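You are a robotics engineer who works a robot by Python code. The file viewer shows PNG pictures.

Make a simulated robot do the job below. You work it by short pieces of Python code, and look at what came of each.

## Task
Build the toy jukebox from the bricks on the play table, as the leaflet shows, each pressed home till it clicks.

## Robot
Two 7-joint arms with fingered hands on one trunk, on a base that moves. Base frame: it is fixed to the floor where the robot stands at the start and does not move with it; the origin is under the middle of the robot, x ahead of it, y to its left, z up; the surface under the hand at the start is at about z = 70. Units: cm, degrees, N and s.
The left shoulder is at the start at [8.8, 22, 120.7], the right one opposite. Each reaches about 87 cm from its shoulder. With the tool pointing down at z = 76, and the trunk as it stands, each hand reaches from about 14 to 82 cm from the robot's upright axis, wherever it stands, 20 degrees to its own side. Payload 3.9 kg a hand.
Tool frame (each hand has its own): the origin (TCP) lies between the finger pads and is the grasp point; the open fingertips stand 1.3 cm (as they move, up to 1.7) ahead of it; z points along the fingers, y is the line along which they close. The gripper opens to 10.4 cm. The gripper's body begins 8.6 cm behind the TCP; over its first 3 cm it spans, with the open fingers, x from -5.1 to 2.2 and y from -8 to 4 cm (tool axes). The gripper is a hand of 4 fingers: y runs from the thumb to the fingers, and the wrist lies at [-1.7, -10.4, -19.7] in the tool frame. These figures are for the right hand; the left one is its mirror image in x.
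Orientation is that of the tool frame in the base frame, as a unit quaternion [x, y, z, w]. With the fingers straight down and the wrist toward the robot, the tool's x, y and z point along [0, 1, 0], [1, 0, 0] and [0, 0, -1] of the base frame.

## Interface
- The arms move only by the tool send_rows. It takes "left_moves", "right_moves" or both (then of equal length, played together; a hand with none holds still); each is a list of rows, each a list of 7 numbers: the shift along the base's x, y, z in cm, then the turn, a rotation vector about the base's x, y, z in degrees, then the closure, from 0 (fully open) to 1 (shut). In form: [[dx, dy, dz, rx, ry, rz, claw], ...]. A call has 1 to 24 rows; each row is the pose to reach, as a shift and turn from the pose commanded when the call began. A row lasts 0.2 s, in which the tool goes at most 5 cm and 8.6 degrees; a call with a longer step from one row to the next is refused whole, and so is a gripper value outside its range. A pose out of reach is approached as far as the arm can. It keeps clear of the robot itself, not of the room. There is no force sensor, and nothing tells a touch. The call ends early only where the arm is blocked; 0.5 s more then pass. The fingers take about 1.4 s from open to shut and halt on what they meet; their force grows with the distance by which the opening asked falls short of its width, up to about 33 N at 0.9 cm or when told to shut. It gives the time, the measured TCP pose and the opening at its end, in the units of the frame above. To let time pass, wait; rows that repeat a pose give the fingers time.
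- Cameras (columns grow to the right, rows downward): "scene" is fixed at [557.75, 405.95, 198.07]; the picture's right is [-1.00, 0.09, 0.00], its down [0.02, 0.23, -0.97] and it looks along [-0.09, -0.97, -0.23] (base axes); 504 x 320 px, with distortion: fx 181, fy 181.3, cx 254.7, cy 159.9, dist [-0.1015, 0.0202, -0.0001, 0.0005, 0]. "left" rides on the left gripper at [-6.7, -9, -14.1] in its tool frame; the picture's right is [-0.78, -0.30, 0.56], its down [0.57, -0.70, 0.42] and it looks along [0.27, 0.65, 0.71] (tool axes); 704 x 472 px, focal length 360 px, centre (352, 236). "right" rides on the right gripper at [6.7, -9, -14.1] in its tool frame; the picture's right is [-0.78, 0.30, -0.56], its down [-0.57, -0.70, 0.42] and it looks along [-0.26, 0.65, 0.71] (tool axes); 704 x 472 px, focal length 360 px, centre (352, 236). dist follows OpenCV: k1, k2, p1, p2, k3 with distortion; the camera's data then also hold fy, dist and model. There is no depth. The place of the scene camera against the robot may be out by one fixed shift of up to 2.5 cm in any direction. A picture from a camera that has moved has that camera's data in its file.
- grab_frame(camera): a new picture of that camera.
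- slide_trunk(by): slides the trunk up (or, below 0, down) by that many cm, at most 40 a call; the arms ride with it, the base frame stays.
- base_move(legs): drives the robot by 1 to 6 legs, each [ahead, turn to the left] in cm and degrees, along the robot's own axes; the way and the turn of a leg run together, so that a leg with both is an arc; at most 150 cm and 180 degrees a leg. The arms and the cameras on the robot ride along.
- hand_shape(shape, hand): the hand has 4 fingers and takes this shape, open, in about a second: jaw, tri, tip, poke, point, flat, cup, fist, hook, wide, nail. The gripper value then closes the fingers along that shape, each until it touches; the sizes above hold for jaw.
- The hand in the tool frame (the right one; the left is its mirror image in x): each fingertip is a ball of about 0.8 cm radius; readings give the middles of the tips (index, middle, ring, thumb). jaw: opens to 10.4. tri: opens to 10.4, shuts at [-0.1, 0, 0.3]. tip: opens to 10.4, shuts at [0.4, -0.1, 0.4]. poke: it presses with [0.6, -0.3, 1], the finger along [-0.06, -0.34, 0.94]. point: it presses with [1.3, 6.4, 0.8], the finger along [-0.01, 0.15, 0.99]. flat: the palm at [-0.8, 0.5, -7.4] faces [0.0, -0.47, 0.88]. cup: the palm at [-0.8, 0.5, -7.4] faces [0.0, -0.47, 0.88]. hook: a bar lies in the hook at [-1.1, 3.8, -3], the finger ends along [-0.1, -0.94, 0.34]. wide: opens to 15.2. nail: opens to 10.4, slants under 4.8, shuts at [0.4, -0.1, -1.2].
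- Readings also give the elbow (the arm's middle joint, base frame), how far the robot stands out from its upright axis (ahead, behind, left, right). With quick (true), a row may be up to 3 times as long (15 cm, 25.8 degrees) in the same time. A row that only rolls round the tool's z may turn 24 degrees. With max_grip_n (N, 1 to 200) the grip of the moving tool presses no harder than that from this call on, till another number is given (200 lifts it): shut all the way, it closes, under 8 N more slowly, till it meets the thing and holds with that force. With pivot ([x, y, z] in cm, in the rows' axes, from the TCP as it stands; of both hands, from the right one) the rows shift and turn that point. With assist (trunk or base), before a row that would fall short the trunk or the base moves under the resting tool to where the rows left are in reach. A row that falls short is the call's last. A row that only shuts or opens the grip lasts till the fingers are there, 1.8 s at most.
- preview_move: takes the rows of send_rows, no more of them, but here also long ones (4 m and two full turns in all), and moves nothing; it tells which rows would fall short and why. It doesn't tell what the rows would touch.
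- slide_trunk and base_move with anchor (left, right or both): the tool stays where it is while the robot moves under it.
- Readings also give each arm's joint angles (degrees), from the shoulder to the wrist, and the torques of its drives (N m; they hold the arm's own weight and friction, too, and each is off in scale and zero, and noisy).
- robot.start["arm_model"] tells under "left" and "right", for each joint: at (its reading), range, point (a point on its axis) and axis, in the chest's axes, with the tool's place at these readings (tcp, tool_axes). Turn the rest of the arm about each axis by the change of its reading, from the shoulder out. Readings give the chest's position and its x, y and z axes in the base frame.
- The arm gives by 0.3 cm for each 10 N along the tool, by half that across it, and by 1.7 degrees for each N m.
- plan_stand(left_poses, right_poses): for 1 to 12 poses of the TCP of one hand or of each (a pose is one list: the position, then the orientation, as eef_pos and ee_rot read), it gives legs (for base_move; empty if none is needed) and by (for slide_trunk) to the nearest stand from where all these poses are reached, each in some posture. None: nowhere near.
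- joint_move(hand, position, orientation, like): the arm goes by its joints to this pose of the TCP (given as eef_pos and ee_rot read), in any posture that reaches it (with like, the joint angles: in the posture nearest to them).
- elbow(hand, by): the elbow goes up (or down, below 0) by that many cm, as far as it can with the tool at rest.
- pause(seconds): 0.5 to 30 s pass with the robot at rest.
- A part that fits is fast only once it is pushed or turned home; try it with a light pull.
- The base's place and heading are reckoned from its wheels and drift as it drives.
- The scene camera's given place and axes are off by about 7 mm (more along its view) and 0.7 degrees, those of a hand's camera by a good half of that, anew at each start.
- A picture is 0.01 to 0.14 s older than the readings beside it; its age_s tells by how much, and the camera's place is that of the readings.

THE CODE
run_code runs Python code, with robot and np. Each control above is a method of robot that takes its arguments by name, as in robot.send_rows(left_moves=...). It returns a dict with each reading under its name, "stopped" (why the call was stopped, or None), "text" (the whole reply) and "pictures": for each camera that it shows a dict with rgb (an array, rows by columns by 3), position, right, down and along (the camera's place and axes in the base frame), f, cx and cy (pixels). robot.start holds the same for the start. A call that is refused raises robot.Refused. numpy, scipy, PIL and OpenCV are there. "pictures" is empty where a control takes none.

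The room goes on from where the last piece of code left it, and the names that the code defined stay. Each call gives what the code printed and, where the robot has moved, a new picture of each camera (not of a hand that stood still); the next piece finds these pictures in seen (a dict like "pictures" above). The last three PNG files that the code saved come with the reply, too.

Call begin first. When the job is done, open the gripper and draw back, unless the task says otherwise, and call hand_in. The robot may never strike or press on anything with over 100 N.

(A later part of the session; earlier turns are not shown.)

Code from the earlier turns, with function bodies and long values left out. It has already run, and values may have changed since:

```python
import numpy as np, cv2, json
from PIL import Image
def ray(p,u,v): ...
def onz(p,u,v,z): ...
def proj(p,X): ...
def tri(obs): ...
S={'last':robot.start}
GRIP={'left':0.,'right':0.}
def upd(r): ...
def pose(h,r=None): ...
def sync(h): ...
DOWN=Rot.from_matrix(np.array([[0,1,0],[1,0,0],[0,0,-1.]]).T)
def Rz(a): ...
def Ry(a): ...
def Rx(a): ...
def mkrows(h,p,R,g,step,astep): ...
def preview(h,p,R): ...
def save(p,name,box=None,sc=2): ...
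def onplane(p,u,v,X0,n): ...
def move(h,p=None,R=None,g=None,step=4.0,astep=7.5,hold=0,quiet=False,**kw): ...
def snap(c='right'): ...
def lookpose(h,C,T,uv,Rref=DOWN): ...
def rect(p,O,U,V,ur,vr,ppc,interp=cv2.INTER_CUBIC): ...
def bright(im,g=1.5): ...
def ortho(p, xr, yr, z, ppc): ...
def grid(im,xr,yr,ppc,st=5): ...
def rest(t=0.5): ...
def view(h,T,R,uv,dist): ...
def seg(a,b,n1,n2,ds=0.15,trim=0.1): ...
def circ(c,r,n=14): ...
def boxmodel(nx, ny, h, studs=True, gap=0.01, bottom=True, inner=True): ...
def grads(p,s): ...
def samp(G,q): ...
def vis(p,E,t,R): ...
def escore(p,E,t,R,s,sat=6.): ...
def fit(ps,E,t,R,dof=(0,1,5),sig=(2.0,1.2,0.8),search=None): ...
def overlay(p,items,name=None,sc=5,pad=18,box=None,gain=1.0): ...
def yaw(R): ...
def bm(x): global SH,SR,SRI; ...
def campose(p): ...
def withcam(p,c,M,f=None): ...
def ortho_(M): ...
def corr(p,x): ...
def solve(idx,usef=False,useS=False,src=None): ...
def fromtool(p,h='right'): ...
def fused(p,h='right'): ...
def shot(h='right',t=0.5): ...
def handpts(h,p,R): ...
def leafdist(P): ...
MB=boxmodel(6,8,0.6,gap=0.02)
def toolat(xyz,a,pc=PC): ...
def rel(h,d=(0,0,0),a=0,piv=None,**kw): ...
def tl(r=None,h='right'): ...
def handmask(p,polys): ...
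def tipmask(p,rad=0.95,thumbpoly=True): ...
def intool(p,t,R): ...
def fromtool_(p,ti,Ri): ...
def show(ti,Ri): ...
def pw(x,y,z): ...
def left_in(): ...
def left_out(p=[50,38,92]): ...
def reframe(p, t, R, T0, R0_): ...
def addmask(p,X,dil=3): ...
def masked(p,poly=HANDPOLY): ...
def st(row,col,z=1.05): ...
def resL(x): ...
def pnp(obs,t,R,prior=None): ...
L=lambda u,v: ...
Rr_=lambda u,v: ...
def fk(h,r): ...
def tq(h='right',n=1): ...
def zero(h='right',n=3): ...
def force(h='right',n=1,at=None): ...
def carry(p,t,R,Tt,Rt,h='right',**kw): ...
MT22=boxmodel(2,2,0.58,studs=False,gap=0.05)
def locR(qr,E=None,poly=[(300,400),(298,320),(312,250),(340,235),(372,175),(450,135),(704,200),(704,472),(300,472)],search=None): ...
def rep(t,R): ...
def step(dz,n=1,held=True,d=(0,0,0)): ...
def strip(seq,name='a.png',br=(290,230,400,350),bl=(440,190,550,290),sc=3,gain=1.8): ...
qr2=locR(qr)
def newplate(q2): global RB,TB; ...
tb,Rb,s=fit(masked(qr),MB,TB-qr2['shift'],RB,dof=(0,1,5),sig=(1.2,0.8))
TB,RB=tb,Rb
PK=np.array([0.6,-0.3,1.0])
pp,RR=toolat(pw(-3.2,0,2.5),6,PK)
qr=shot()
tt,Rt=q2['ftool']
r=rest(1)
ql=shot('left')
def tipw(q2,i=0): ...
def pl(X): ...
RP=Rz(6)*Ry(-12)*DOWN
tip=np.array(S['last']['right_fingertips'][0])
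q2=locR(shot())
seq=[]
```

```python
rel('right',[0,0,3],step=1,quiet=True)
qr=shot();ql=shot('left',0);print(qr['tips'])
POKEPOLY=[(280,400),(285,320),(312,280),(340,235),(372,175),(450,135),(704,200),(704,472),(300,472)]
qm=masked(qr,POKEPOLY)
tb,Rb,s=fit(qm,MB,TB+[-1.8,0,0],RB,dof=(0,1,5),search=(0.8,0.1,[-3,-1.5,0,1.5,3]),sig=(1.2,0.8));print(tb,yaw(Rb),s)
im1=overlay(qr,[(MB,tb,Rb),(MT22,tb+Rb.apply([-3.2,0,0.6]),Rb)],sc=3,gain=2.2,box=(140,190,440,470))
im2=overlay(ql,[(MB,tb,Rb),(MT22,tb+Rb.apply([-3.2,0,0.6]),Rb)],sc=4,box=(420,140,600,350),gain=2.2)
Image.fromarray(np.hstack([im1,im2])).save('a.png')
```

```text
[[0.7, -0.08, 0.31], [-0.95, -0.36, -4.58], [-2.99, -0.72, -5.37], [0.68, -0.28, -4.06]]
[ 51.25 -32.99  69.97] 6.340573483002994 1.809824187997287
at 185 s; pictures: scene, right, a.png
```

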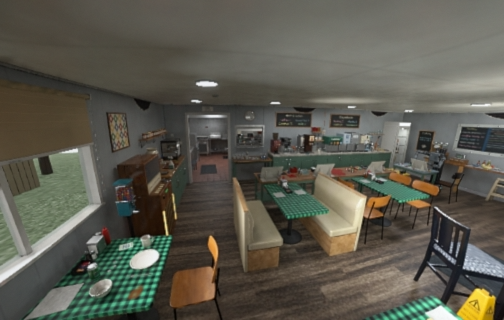

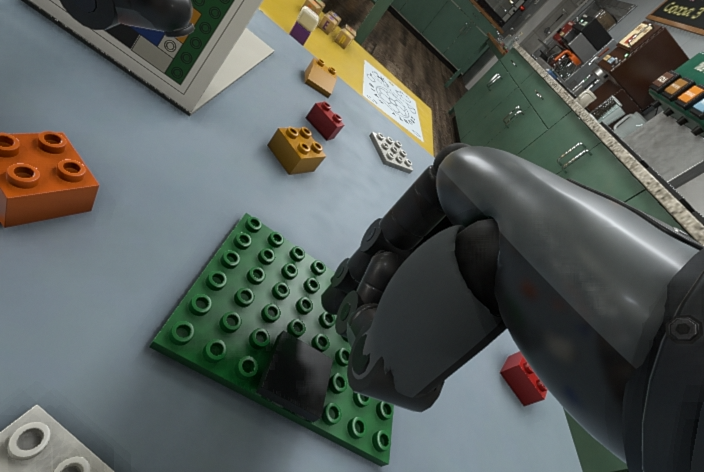

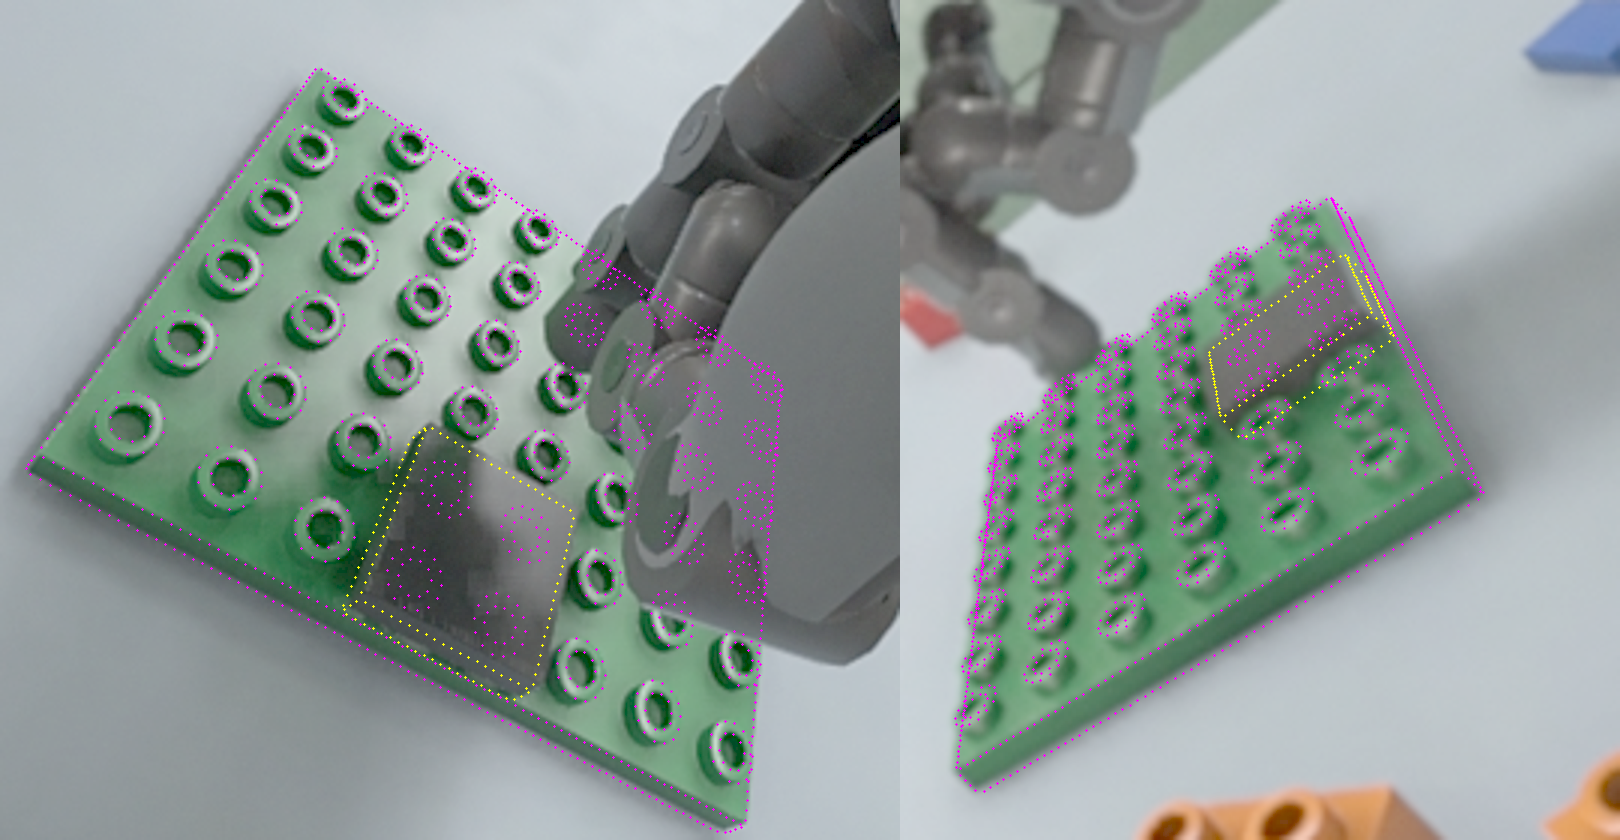

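```python
TB,RB=tb,Rb
RP=Rz(6)*Ry(-8)*DOWN
tip=np.array(S['last']['right_fingertips'][0])
move('right',pw(-3.2,0,3.4)-RP.apply(tip)+[0,0.3,0.15],RP,step=2)
q2=locR(shot(),poly=POKEPOLY);print(pl(tipw(q2)))
rel('right',pw(-3.2,0,2.6)-tipw(q2),quiet=True)
q2=locR(shot(),poly=POKEPOLY);print(pl(tipw(q2)))
zero()
seq=[]
for k in range(9):
    F,q=step(-0.2,held=False);seq.append((q,shot('left',0)))
    print('   tip',pl(tipw(q)),q['tips'][0])
    if F[2]>28 or abs(q['tips'][0][1]-tip[1])>0.7: break
strip(seq[-5:],bl=(460,190,570,290))
```

```text
right at [ 48.25 -34.25  73.81] err [ 0.07 -0.51 -0.03] rot err [0.21 0.22 0.11] open 0.01 t 186.2
plate seen [ 0.06 -0.11 -0.02] 0.15 1.96
[-3.12 -0.13  3.35]
plate seen [ 0.03 -0.08  0.04] 0.18 2.0
[-3.22  0.02  2.59]
cmd z 72.89 F [ 1.    0.09 -1.06] tool [-3.29 -0.58  2.85] op 0.01
   tip [-3.29  0.05  2.54] [0.63, -0.05, 0.3]
cmd z 72.69 F [-0.5  -0.32  0.01] tool [-3.14 -0.55  2.55] op 0.01
   tip [-3.15  0.08  2.25] [0.63, -0.05, 0.3]
cmd z 72.49 F [ 1.26 -0.4   3.05] tool [-3.22 -0.55  2.48] op 0.01
   tip [-3.23  0.08  2.17] [0.63, -0.05, 0.3]
cmd z 72.29 F [-2.27 -1.24  9.95] tool [-3.17 -0.49  2.49] op 0.01
   tip [-3.27  0.17  2.15] [0.66, -0.15, 0.33]
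cmd z 72.09 F [-0.48 -0.81  9.57] tool [-3.18 -0.5   2.54] op 0.01
   tip [-3.08  0.26  2.33] [0.76, 0.07, 0.22]
cmd z 71.89 F [ 0.33 -0.69 11.4 ] tool [-3.17 -0.53  2.35] op 0.01
   tip [-3.07  0.24  2.15] [0.76, 0.07, 0.22]
cmd z 71.69 F [-1.68 -1.11 18.43] tool [-3.08 -0.51  2.36] op 0.01
   tip [-3.12  0.21  2.05] [0.72, -0.09, 0.3]
cmd z 71.49 F [-1.58 -0.96 18.44] tool [-3.23 -0.48  2.32] op 0.01
   tip [-3.28  0.25  2.01] [0.72, -0.09, 0.3]
cmd z 71.29 F [-2.73 -2.45 24.8 ] tool [-3.16 -0.5   2.23] op 0.01
   tip [-3.2   0.22  1.93] [0.72, -0.09, 0.3]
at 194 s; pictures: scene, right, a.png
```

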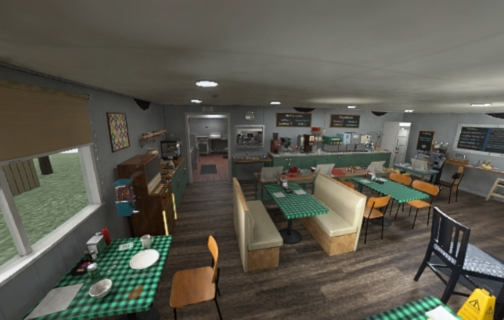

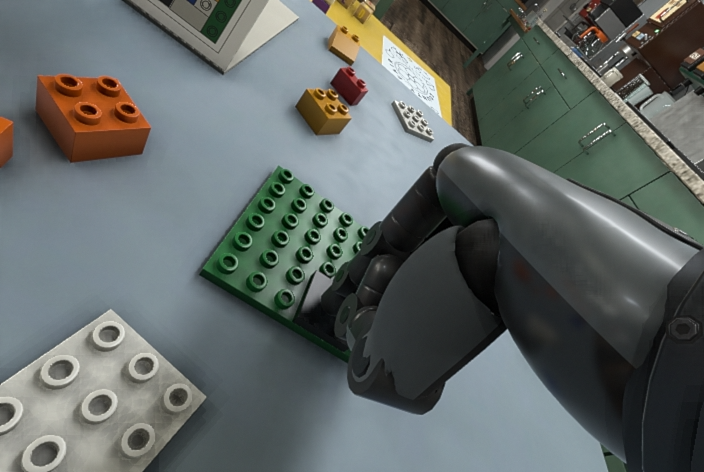

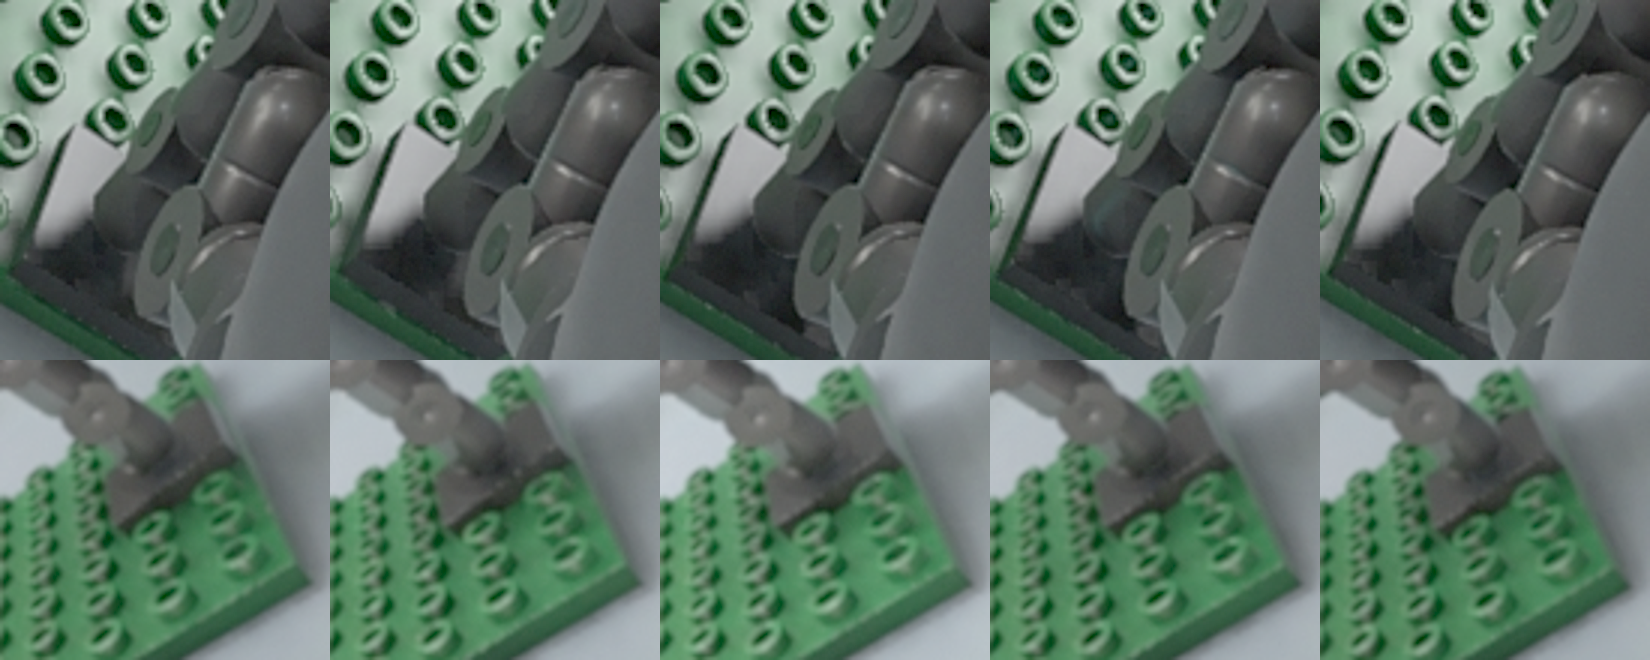

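```python
for k in range(2):
    F,q=step(-0.2,held=False);print('   tip',pl(tipw(q)),q['tips'][0])
    if F[2]>33 or abs(q['tips'][0][1]-tip[1])>0.7: break
rel('right',[0,0,1.5],step=0.8,quiet=True)
rel('right',[1,-4,2.5],quiet=True)
qr=shot();ql=shot('left',0);print(qr['tips'])
tb,Rb,s=fit(masked(qr,POKEPOLY),MB,TB,RB,dof=(0,1,5),search=(0.4,0.1,[0]),sig=(1.2,0.8));print(tb,yaw(Rb),s)
TB,RB=tb,Rb
for z in(0.6,0.8):
    t,R,s=fit([qr,ql],MT22,pw(-3.2,0,z),RB,dof=range(6),sig=(0.8,));print(rep(t,R),s)
im1=overlay(qr,[(MT22,pw(-3.2,0,0.6),RB)],sc=7,gain=2.2,pad=20)
im2=overlay(ql,[(MT22,pw(-3.2,0,0.6),RB)],sc=7,pad=25,gain=2.2)
def hcat(ims,name='a.png'):
    H=max(i.shape[0] for i in ims);Image.fromarray(np.hstack([np.pad(i,((0,H-i.shape[0]),(0,4),(0,0))) for i in ims])).save(name)
hcat([im1,im2])
```

```text
cmd z 71.09 F [ 1.89 -2.3  22.51] tool [-3.16 -0.49  2.24] op 0.01
   tip [-3.21  0.23  1.93] [0.72, -0.09, 0.3]
cmd z 70.89 F [-0.99 -3.62 28.64] tool [-3.16 -0.55  2.21] op 0.01
   tip [-3.21  0.17  1.9 ] [0.72, -0.09, 0.3]
[[0.75, 0.04, 0.34], [-0.95, -0.36, -4.58], [-2.99, -0.72, -5.37], [0.74, -0.29, -3.98]]
[ 51.74 -33.23  69.97] 7.614215947029326 1.3159655622016453
in plate: [-3.32  0.04  0.64] rot [-1.81  0.25 -0.95] 0.9619891855883879
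in plate: [-3.14  0.05  0.87] rot [-0.5   1.08 -1.37] 0.9076810670595984
at 198 s; pictures: scene, right, a.png
```

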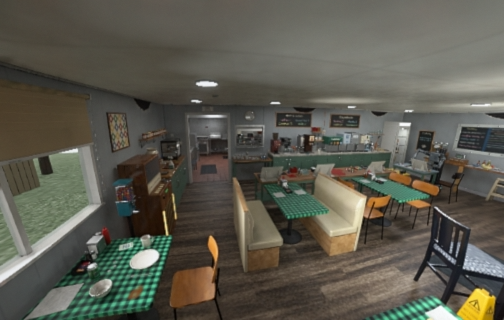

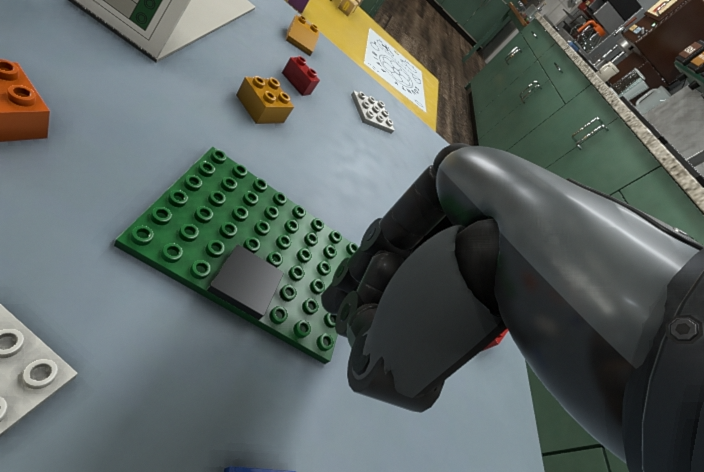

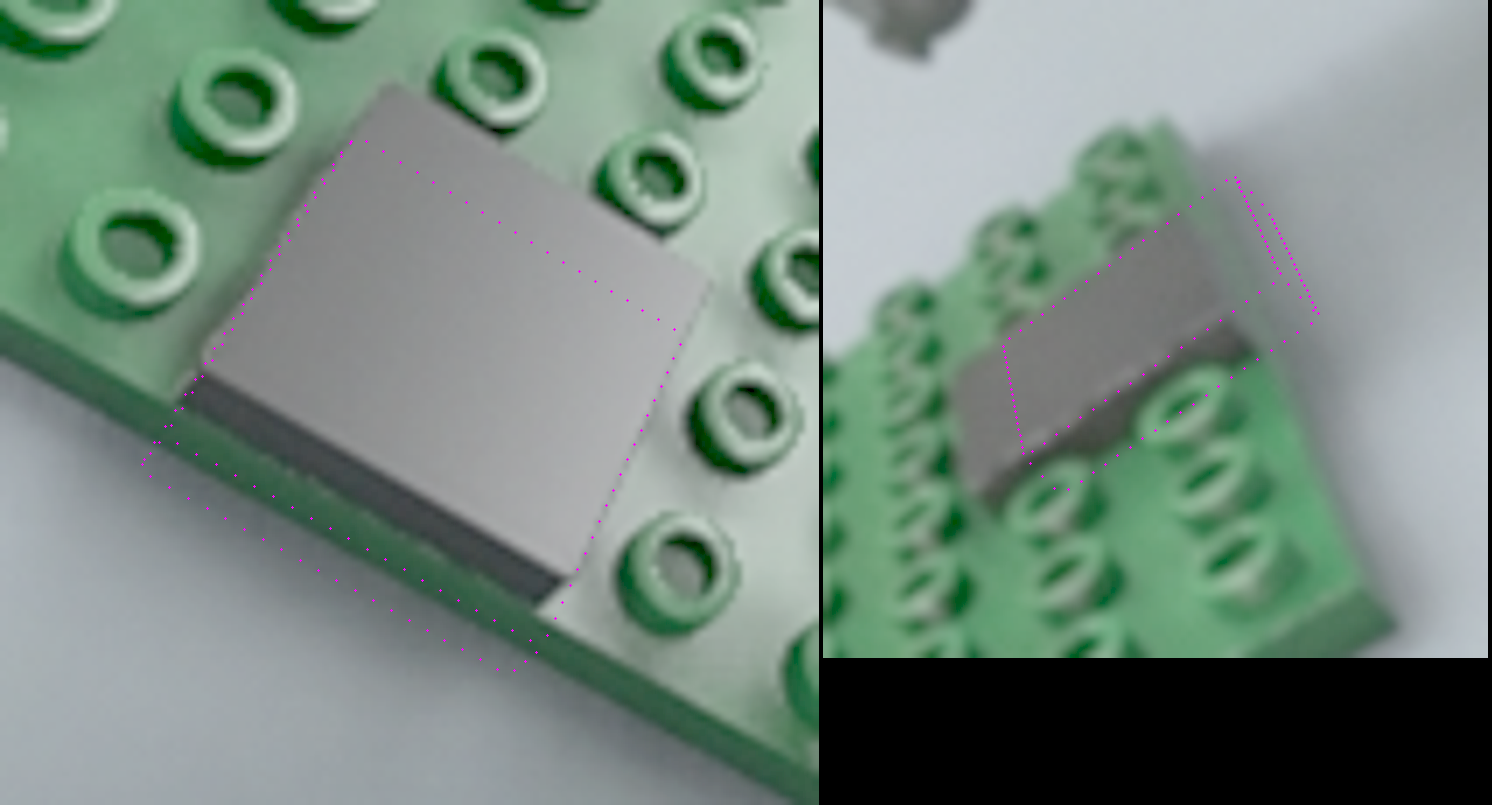

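```python
tb,Rb,s=fit(masked(qr,POKEPOLY),MB,TB+[0.5,0,0],RB,dof=(0,1,5),search=(0.7,0.1,[-3,-1.5,0,1.5,3]),sig=(1.2,0.8));print(tb,yaw(Rb),s)
TB,RB=tb,Rb
q2=locR(qr,poly=POKEPOLY)
for z in(0.6,0.8):
    t,R,s=fit([q2,ql],MT22,pw(-3.2,0,z),RB,dof=range(6),sig=(0.8,));print(rep(t,R),s)
im1=overlay(q2,[(MT22,pw(-3.2,0,0.6),RB),(MB,TB,RB)],sc=7,gain=2.2,pad=20)
im2=overlay(ql,[(MT22,pw(-3.2,0,0.6),RB),(MB,TB,RB)],sc=7,pad=25,gain=2.2)
hcat([im1,im2])
```

```text
[ 52.32 -33.15  69.97] 7.320976819116246 1.9007124590519038
plate seen [-0.  0.  0.] -0.0 1.9
in plate: [-3.12  0.02  0.62] rot [-0.95 -2.78  0.39] 1.3244320899461821
in plate: [-3.13  0.02  0.63] rot [-1.35 -2.43 -0.24] 1.3224469336815212
at 198 s; pictures: a.png
```

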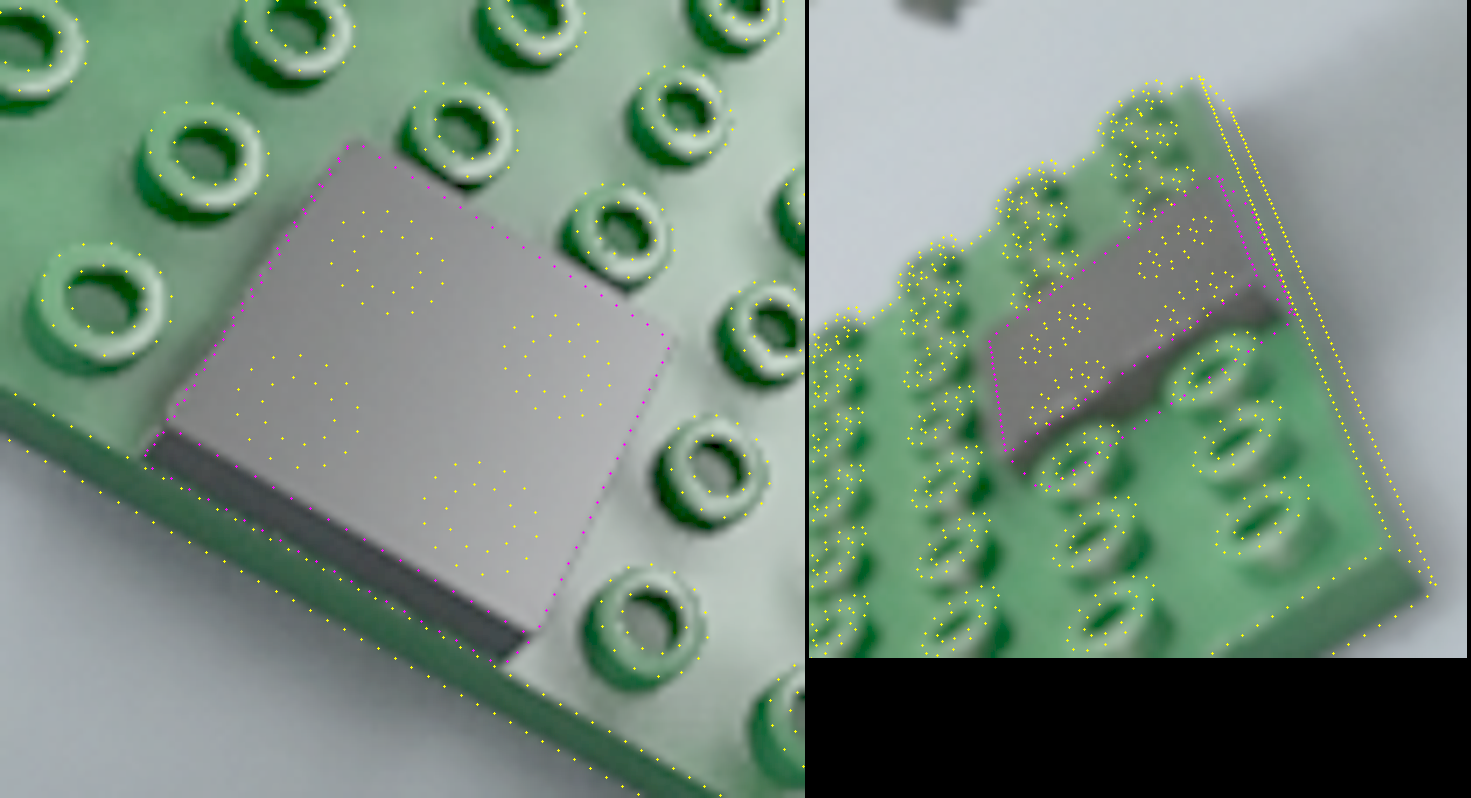

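```python
rel('right',[0,0,6],quiet=True)
left_out([50,38,92])
p,R=lookpose('left',np.array([40,62,100.]),[22,15,35],(500,250),Rz(-60)*DOWN);H=handpts('left',p,R)
txt=preview('left',p,R);print(p,R.apply([0,0,1]),H[:,2].min(),leafdist(H),txt[:300])
p2,R2=lookpose('left',np.array([45,50,105.]),[22,15,35],(520,330),Rz(-30)*DOWN);H=handpts('left',p2,R2)
txt=preview('left',p2,R2);print(p2,R2.apply([0,0,1]),H[:,2].min(),leafdist(H),txt[:300])
```

```text
left at [49.85 38.3  91.73] err [-0.15  0.3  -0.27] rot err [-0.32  0.    0.16] open 0.0 t 204.2
[43.38 53.29 84.38] [-0.38 -0.14 -0.92] 83.14613918768995 28.91391349212295 every row is in reach
left fingertips at the last pose, as now bent (base frame): [[44.7, 54.5, 89.6], [46.4, 55.2, 89.0], [48.1, 56.1, 88.6], [42.8, 51.6, 86.8]]
[47.02 44.7  87.71] [-0.53 -0.28 -0.8 ] 84.71548834654551 21.363347885118724 every row is in reach
left fingertips at the last pose, as now bent (base frame): [[49.3, 46.2, 92.6], [50.1, 47.6, 91.6], [51.1, 49.3, 91.1], [48.2, 42.8, 89.8]]
at 204 s; pictures: scene, right, left
```

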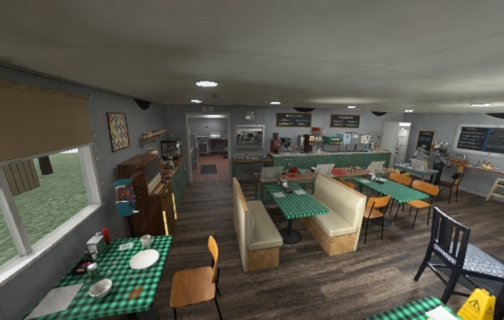

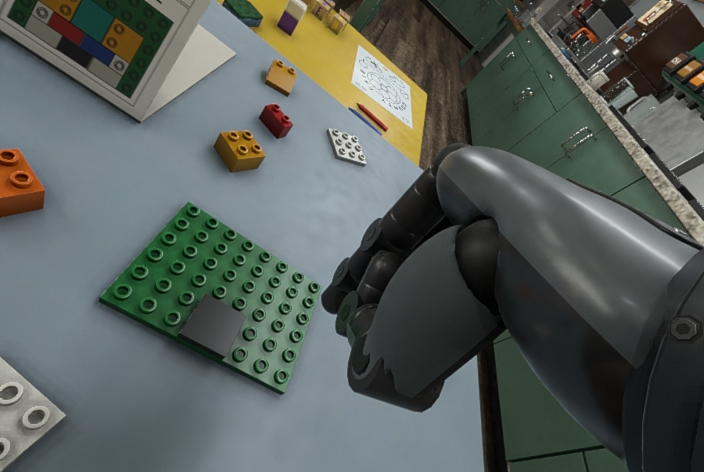

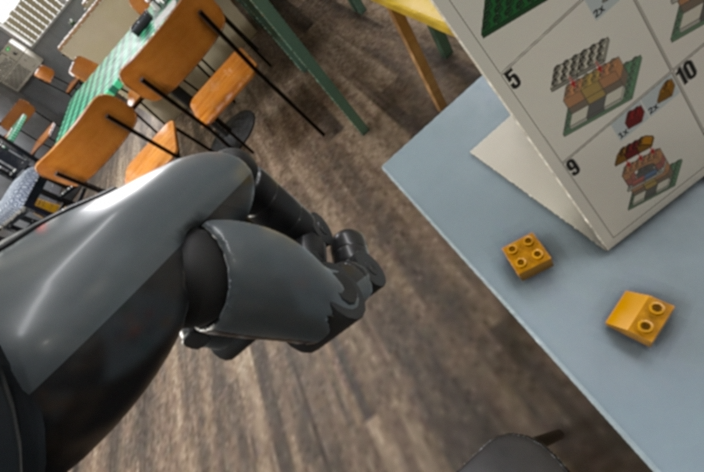

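```python
p2,R2=lookpose('left',np.array([42,50,118.]),[20,30,35],(520,300),Rz(-30)*DOWN);H=handpts('left',p2,R2)
txt=preview('left',p2,R2);print(p2,R2.apply([0,0,1]),H[:,2].min(),leafdist(H),txt[:300])
if 'every row' in txt:
    move('left',p2,R2);F1=shot('left');print(S['last']['left_elbow'])
```

```text
[44.24 49.7  99.94] [-0.52 -0.02 -0.85] 97.41802865940147 30.15830576869825 every row is in reach
left fingertips at the last pose, as now bent (base frame): [[46.5, 49.6, 105.0], [47.3, 51.3, 104.5], [48.4, 53.0, 104.5], [45.3, 47.3, 101.4]]
left at [44.4  49.86 99.73] err [ 0.16  0.16 -0.21] rot err [0.08 0.   0.  ] open 0.0 t 206.3
[16.45, 50.14, 106.74]
at 207 s; pictures: scene, left
```

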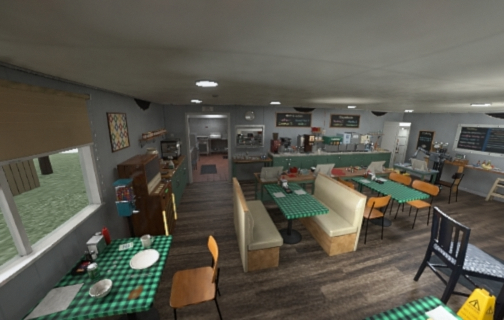

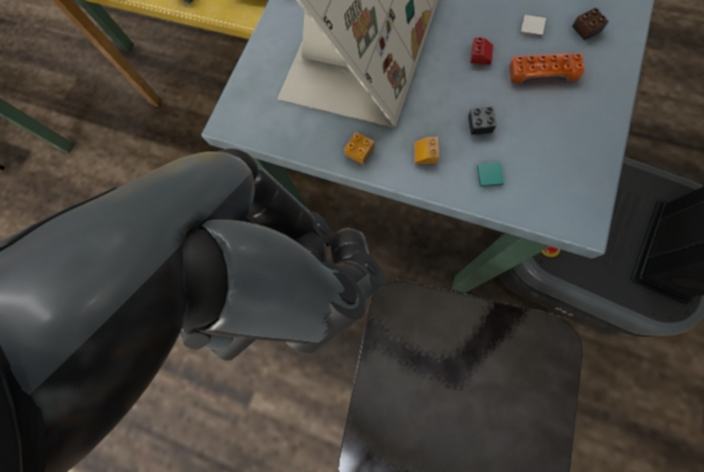

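```python
print('leg',onz(F1,462,292,0),onz(F1,453,289,0),onz(F1,470,292,0))
for z in(10,20,28): print('base',z,[onz(F1,u,v,z)[:2] for u,v in((500,275),(520,297),(560,315),(640,336),(690,330),(626,158),(700,183))])
for z in(45,55): print('seat',z,[onz(F1,u,v,z)[:2] for u,v in((380,285),(575,320),(340,470),(572,470))])
print('column',[onz(F1,u,v,25)[:2] for u,v in((637,283),(660,203),(695,302))])
print('yellow leg',onz(F1,159,105,0),'green',onz(F1,68,150,0),onz(F1,128,50,0))
FV=[F1]
for C,T,yw in(([42,50,120.],[30,110,0],60),([35,50,120.],[-30,70,0],100)):
    p2,R2=lookpose('left',np.array(C),T,(520,250),Rz(yw)*DOWN);H=handpts('left',p2,R2)
    txt=preview('left',p2,R2);print(p2,R2.apply([0,0,1]),H[:,2].min(),leafdist(H),txt[:300])
```

```text
leg [26.91 27.49  0.  ] [29.79 27.85  0.  ] [24.69 26.39  0.  ]
base 10 [array([20.36, 20.02]), array([13.12, 23.54]), array([ 1.76, 23.47]), array([-18.44,  19.55]), array([-29.17,  12.35]), array([ -0.28, -30.41]), array([-21.18, -30.79])]
base 20 [array([22.35, 22.8 ]), array([15.78, 25.99]), array([ 5.47, 25.93]), array([-12.86,  22.37]), array([-22.6 ,  15.84]), array([  3.62, -22.97]), array([-15.34, -23.32])]
base 28 [array([23.95, 25.02]), array([17.91, 27.95]), array([ 8.44, 27.9 ]), array([-8.39, 24.63]), array([-17.34,  18.63]), array([  6.74, -17.02]), array([-10.68, -17.34])]
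seat 45 [array([47.69, 41.95]), array([12.06, 31.75]), array([39.66, 75.12]), array([ 4.67, 55.95])]
seat 55 [array([46.91, 43.06]), array([16.14, 34.25]), array([39.97, 71.69]), array([ 9.76, 55.14])]
column [array([-6.06, 11.98]), array([ -5.31, -10.31]), array([-18.7 ,  10.75])]
yellow leg [162.91  10.76   0.  ] green [186.55  43.3    0.  ] [192.3   -6.36   0.  ]
[ 34.33  61.73 108.39] [-0.33  0.07 -0.94] 108.11361997906353 44.634493044099344 every row is in reach
left fingertips at the last pose, as now bent (base frame): [[36.8, 60.8, 113.2], [35.1, 61.3, 114.0], [33.5, 61.6, 115.1], [37.4, 62.6, 109.2]]
[ 20.12  51.68 109.66] [-0.39 -0.3  -0.87] 108.62179017372478 49.29897672950156 left hand would fall short: row 18, 19 (row 18: joint 2, 6 at its end (1 is at the shoulder); short by 1.0 cm and 5.0 degrees; another posture of the arm reaches the last pose; with assist the robot looks for a place from which the rows are in reach)
left fingertips at the last pose, as now bent (ba
at 207 s; pictures: scene
```

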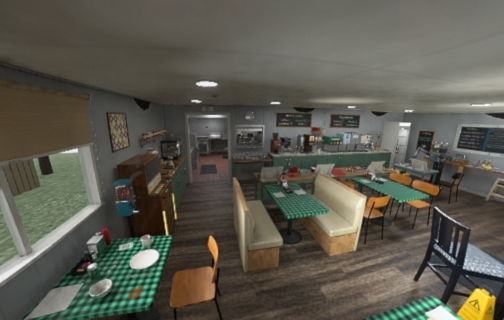

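```python
p2,R2=lookpose('left',np.array([42,50,120.]),[30,110,0],(520,250),Rz(60)*DOWN)
move('left',p2,R2);FV.append(shot('left'))
xr=(-120,220);yr=(-60,280)
Image.fromarray(grid(ortho(FV[-1],xr,yr,0,3),xr,yr,3,25)).save('a.png')
for C,T,yw,uv in(([30,55,125.],[-50,90,0],100,(450,120)),([25,60,125.],[-60,60,0],120,(450,120))):
    p2,R2=lookpose('left',np.array(C),T,uv,Rz(yw)*DOWN);H=handpts('left',p2,R2)
    txt=preview('left',p2,R2);print(p2,R2.apply([0,0,1]),H[:,2].min(),leafdist(H),txt[:200])
```

```text
left at [ 34.65  61.8  108.29] err [ 0.32  0.07 -0.1 ] rot err [-0.03 -0.22  0.14] open 0.0 t 210.3
[ 15.85  51.06 114.26] [-0.24 -0.53 -0.81] 112.37387476427709 56.97100557638886 left hand would fall short: row 1, 2, 3, 4, 5, 6, 7, 8 (row 1: joint 1, 6 at its end (1 is at the shoulder); short by 0.8 cm and 2.0 degrees; another posture of the arm reaches the last pose; with ass
[ 13.29  50.93 114.43] [-0.03 -0.61 -0.79] 112.36748847709556 59.682297957061984 left hand would fall short: row 1, 2, 3, 4, 5, 6, 7, 8, 9, 10, 11 (row 1: joint 1, 6 at its end (1 is at the shoulder); short by 0.4 cm and 1.0 degrees; another posture of the arm reaches the last pos
at 211 s; pictures: scene, left, a.png
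```

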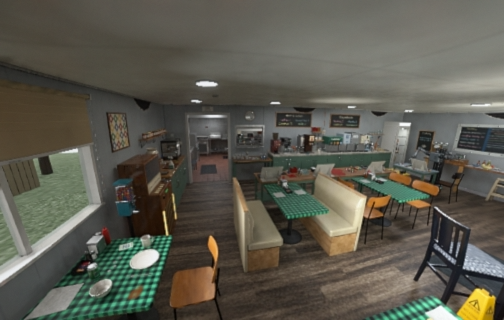

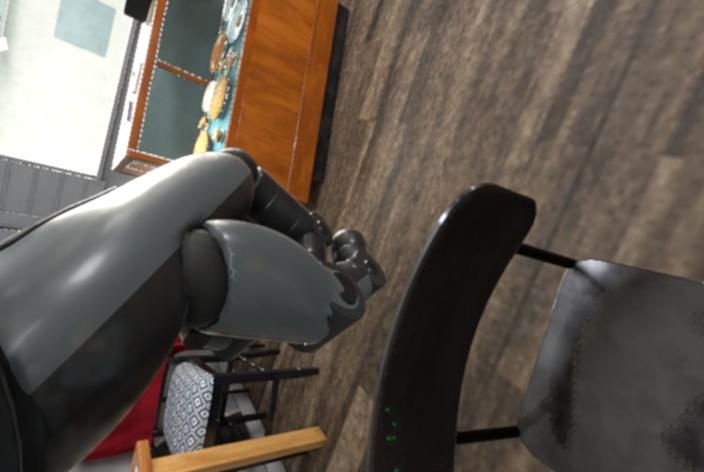

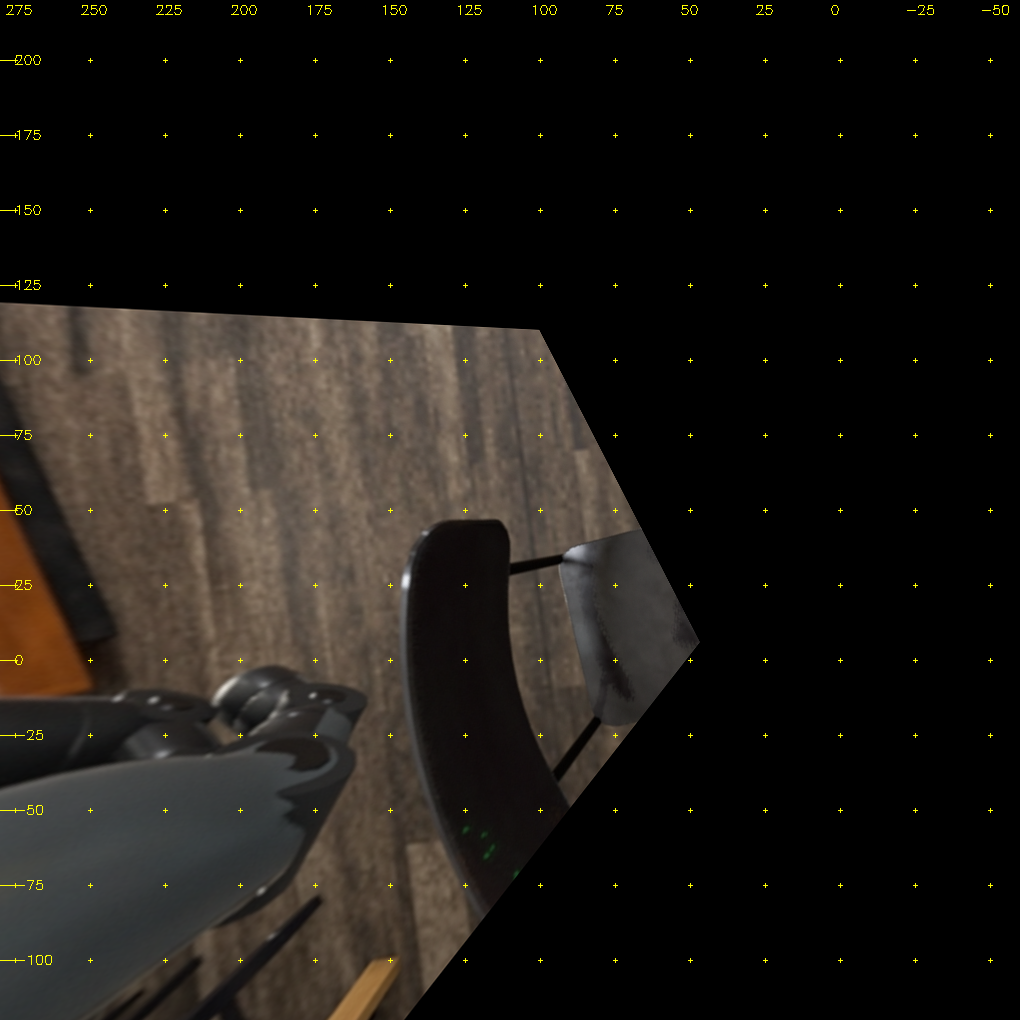

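```python
for h,C,T,yw,uv in(('left',[42,55,122.],[-70,55,0],-10,(560,400)),('left',[42,55,122.],[-70,75,0],20,(500,400)),('left',[42,55,122.],[-70,75,0],50,(500,400)),('right',[42,-55,122.],[-70,-30,0],10,(144,400)),('right',[42,-55,122.],[-70,-30,0],-20,(200,400))):
    p2,R2=lookpose(h,np.array(C),T,uv,Rz(yw)*DOWN);H=handpts(h,p2,R2)
    txt=preview(h,p2,R2);print(h,p2,R2.apply([0,0,1]),H[:,2].min(),leafdist(H),txt[:200])
```

```text
left [ 37.24  59.73 105.08] [-0.77 -0.04 -0.64] 101.78474506761545 40.140109549932724 every row is in reach
left fingertips at the last pose, as now bent (base frame): [[41.2, 59.4, 109.0], [41.3, 61.3, 108.9], [41.6, 63.3, 109.2], [39.6, 57.7, 105.2]]
left [ 34.    63.51 108.05] [-0.72 -0.12 -0.68] 105.07940687759057 48.597930027680434 every row is in reach
left fingertips at the last pose, as now bent (base frame): [[38.1, 63.4, 111.8], [37.3, 65.0, 112.5], [36.7, 66.6, 113.6], [37.2, 62.8, 107.5]]
left [ 31.32  64.4  110.65] [-0.63 -0.12 -0.77] 108.25988219223171 48.64870801847917 left hand would fall short: row 3, 4 (row 3: joint 1, 6 at its end (1 is at the shoulder); short by 0.9 cm and 5.0 degrees; another posture of the arm reaches the last pose; with assist the robot look
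right [ 37.22 -56.64 104.65] [-0.76  0.18 -0.63] 100.71686969718121 49.52024429569273 every row is in reach
right fingertips at the last pose, as now bent (base frame): [[36.9, -56.2, 104.5], [40.5, -58.9, 107.2], [40.9, -60.9, 107.4], [40.0, -57.0, 107.4]]
right [ 33.63 -58.57 106.39] [-0.7   0.36 -0.61] 103.61400575770058 54.83089125053364 every row is in reach
right fingertips at the last pose, as now bent (base frame): [[33.7, -58.1, 106.0], [36.1, -61.4, 109.3], [35.6, -63.2, 110.2], [36.6, -59.6, 108.9]]
at 211 s; pictures: scene
```

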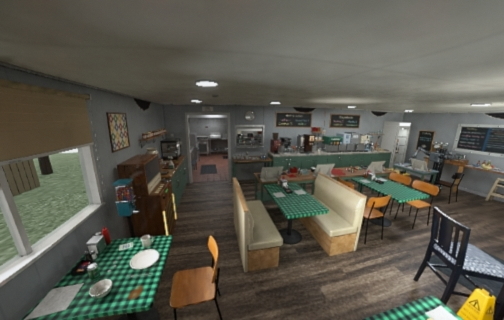

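```python
out=[]
xr=(-200,100);yr=(-150,200)
for h,C,T,yw,uv in(('left',[42,55,122.],[-70,55,0],-10,(560,400)),('right',[42,-55,122.],[-70,-30,0],10,(144,400))):
    p2,R2=lookpose(h,np.array(C),T,uv,Rz(yw)*DOWN)
    move(h,p2,R2);FV.append(shot(h));out.append(grid(ortho(FV[-1],xr,yr,0,2.2),xr,yr,2.2,25))
hcat(out)
```

```text
left at [ 37.15  59.81 105.15] err [-0.09  0.08  0.07] rot err [-0.15  0.24 -0.12] open 0.0 t 213.6
right at [ 37.38 -56.92 104.43] err [ 0.16 -0.28 -0.22] rot err [0.16 0.18 0.08] open 0.01 t 217.0
at 218 s; pictures: scene, right, left, a.png
```

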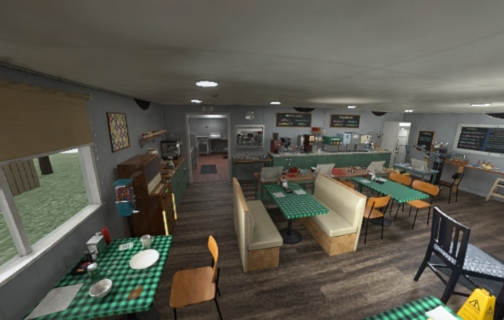

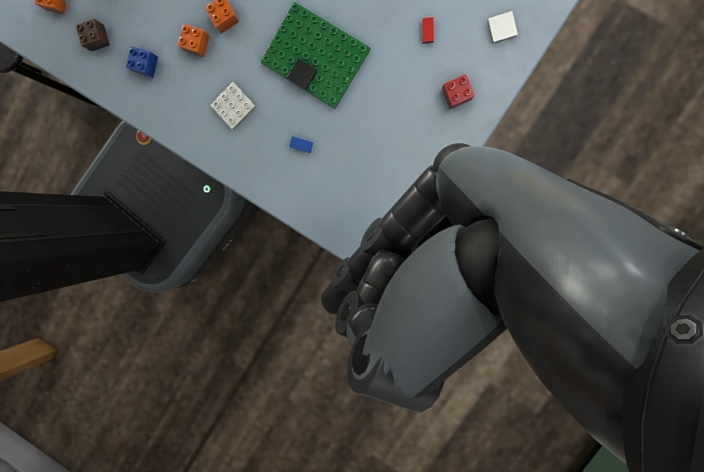

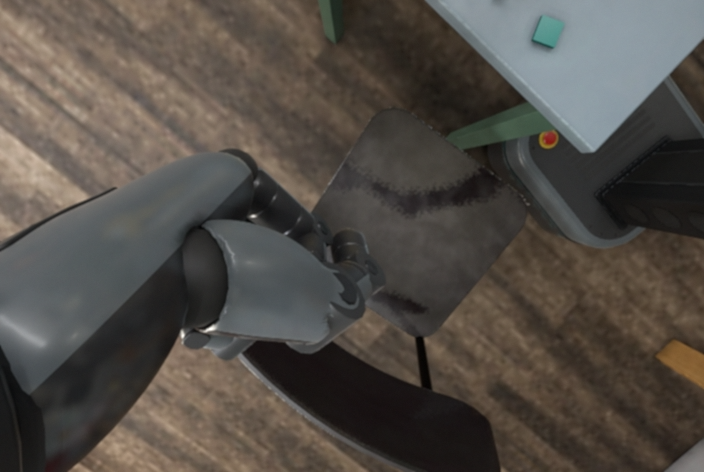

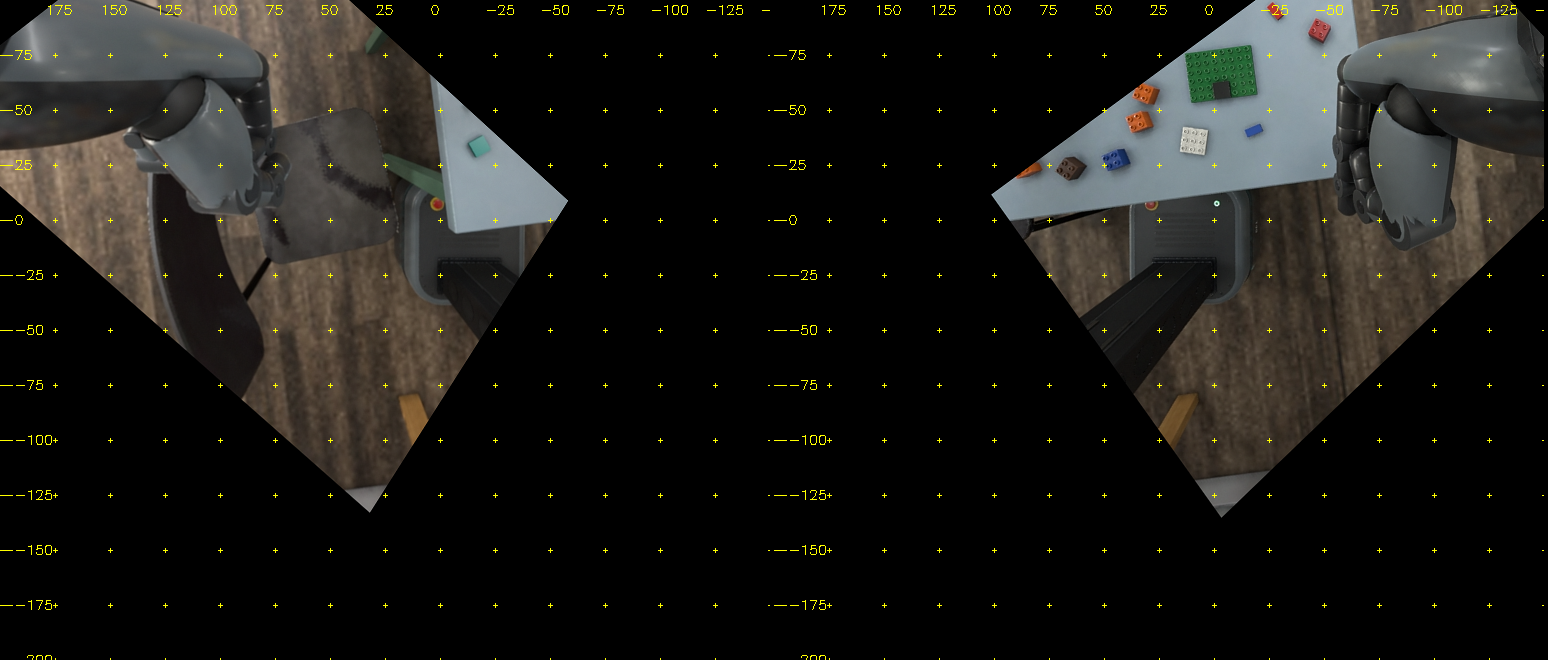

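```python
for h,C,T,yw,uv in(('left',[42,55,122.],[-90,80,50],-10,(560,400)),('left',[42,55,122.],[-90,80,50],15,(560,400)),('left',[50,55,122.],[-90,80,50],15,(600,400)),('left',[50,55,122.],[-90,80,50],-40,(600,400))):
    p2,R2=lookpose(h,np.array(C),T,uv,Rz(yw)*DOWN);H=handpts(h,p2,R2)
    txt=preview(h,p2,R2);print(h,p2,R2.apply([0,0,1]),H[:,2].min(),leafdist(H),txt[:200])
    if 'every row' in txt and leafdist(H)>15:
        move(h,p2,R2);FV.append(shot(h));break
```

```text
left [ 32.73  63.16 108.63] [-0.93  0.11 -0.36] 105.01090094523342 43.300484201216264 every row is in reach
left fingertips at the last pose, as now bent (base frame): [[37.7, 62.0, 111.0], [37.9, 63.8, 111.2], [38.5, 65.7, 111.7], [34.9, 61.0, 107.6]]
left at [ 32.87  63.37 108.37] err [ 0.14  0.21 -0.26] rot err [ 0.03 -0.05  0.22] open 0.0 t 218.6
at 219 s; pictures: scene, left
```

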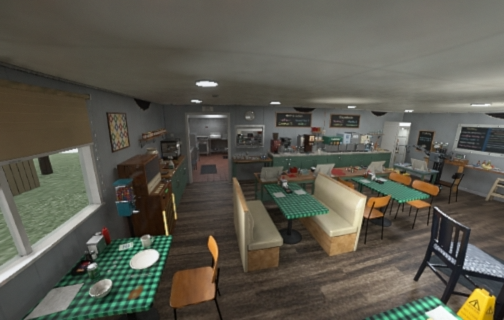

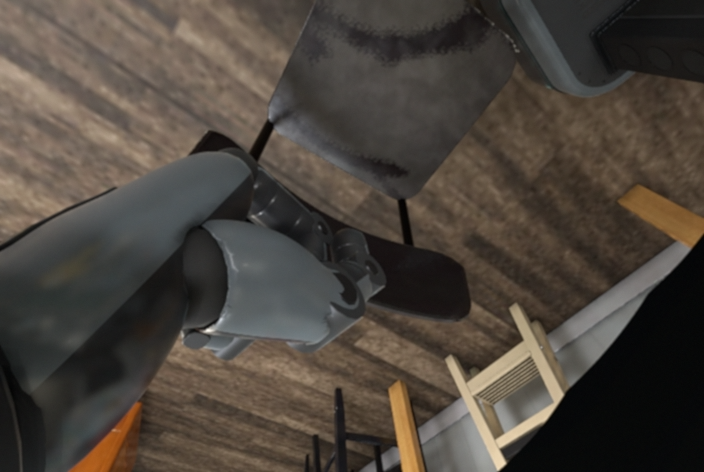

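```python
F=FV[-1]
print([onz(F,u,v,0)[:2] for u,v in((620,200),(637,185),(515,305),(450,357),(398,380),(338,388),(548,335),(420,430),(138,403))])
print('chair back',[onz(F,u,v,z)[:2] for z in(75,80,85) for u,v in((468,315),(465,270))])
# triangulate the chair's back corner
F2=FV[2];F3=FV[1]
print(tri([(F,466,266),(F2,487,420)]),tri([(F,405,198),(F2,421,337),(F3,520,432)]))
sc_=snap('scene')
def projs(X):
    X=np.asarray(X,float)-sc_['position'];x=X@sc_['right']/(X@sc_['along']);y=X@sc_['down']/(X@sc_['along']);r2=x*x+y*y;k=1-0.1015*r2+0.0202*r2*r2
    return np.array([254.7+181*x*k,159.9+181.3*y*k])
im=np.array(Image.fromarray(sc_['rgb']).crop((390,120,504,215)).resize((1140,950),Image.BICUBIC))
for z in(0,50,75,90,105):
    for X in((-100,148,z),(-80,13,z),(0,0,z)):
        u=projs(X);cv2.circle(im,(int((u[0]-390)*10),int((u[1]-120)*10)),4,(255,0,255),-1)
Image.fromarray(im).save('a.png')
```

```text
[array([-80.8 ,  17.75]), array([-79.46,  10.27]), array([-97.1 ,  76.15]), array([-102.4 ,  118.11]), array([-95.51, 147.45]), array([-75.86, 172.65]), array([-127.31,   75.44]), array([-140.44,  169.17]), array([ -5.01, 248.33])]
chair back [array([-7.03, 70.3 ]), array([ 1.73, 64.69]), array([-1.79, 68.66]), array([ 6.03, 63.65]), array([ 3.44, 67.03]), array([10.33, 62.61])]
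(array([ 31.76,  57.4 , 109.95]), [array([-0.12,  4.13]), array([-0.1, -5.1])]) (array([ 6.12, 67.91, 48.97]), [array([-0.88,  1.37]), array([ 1.78, -1.09]), array([ 0.08, -1.11])])
at 219 s; pictures: a.png
```

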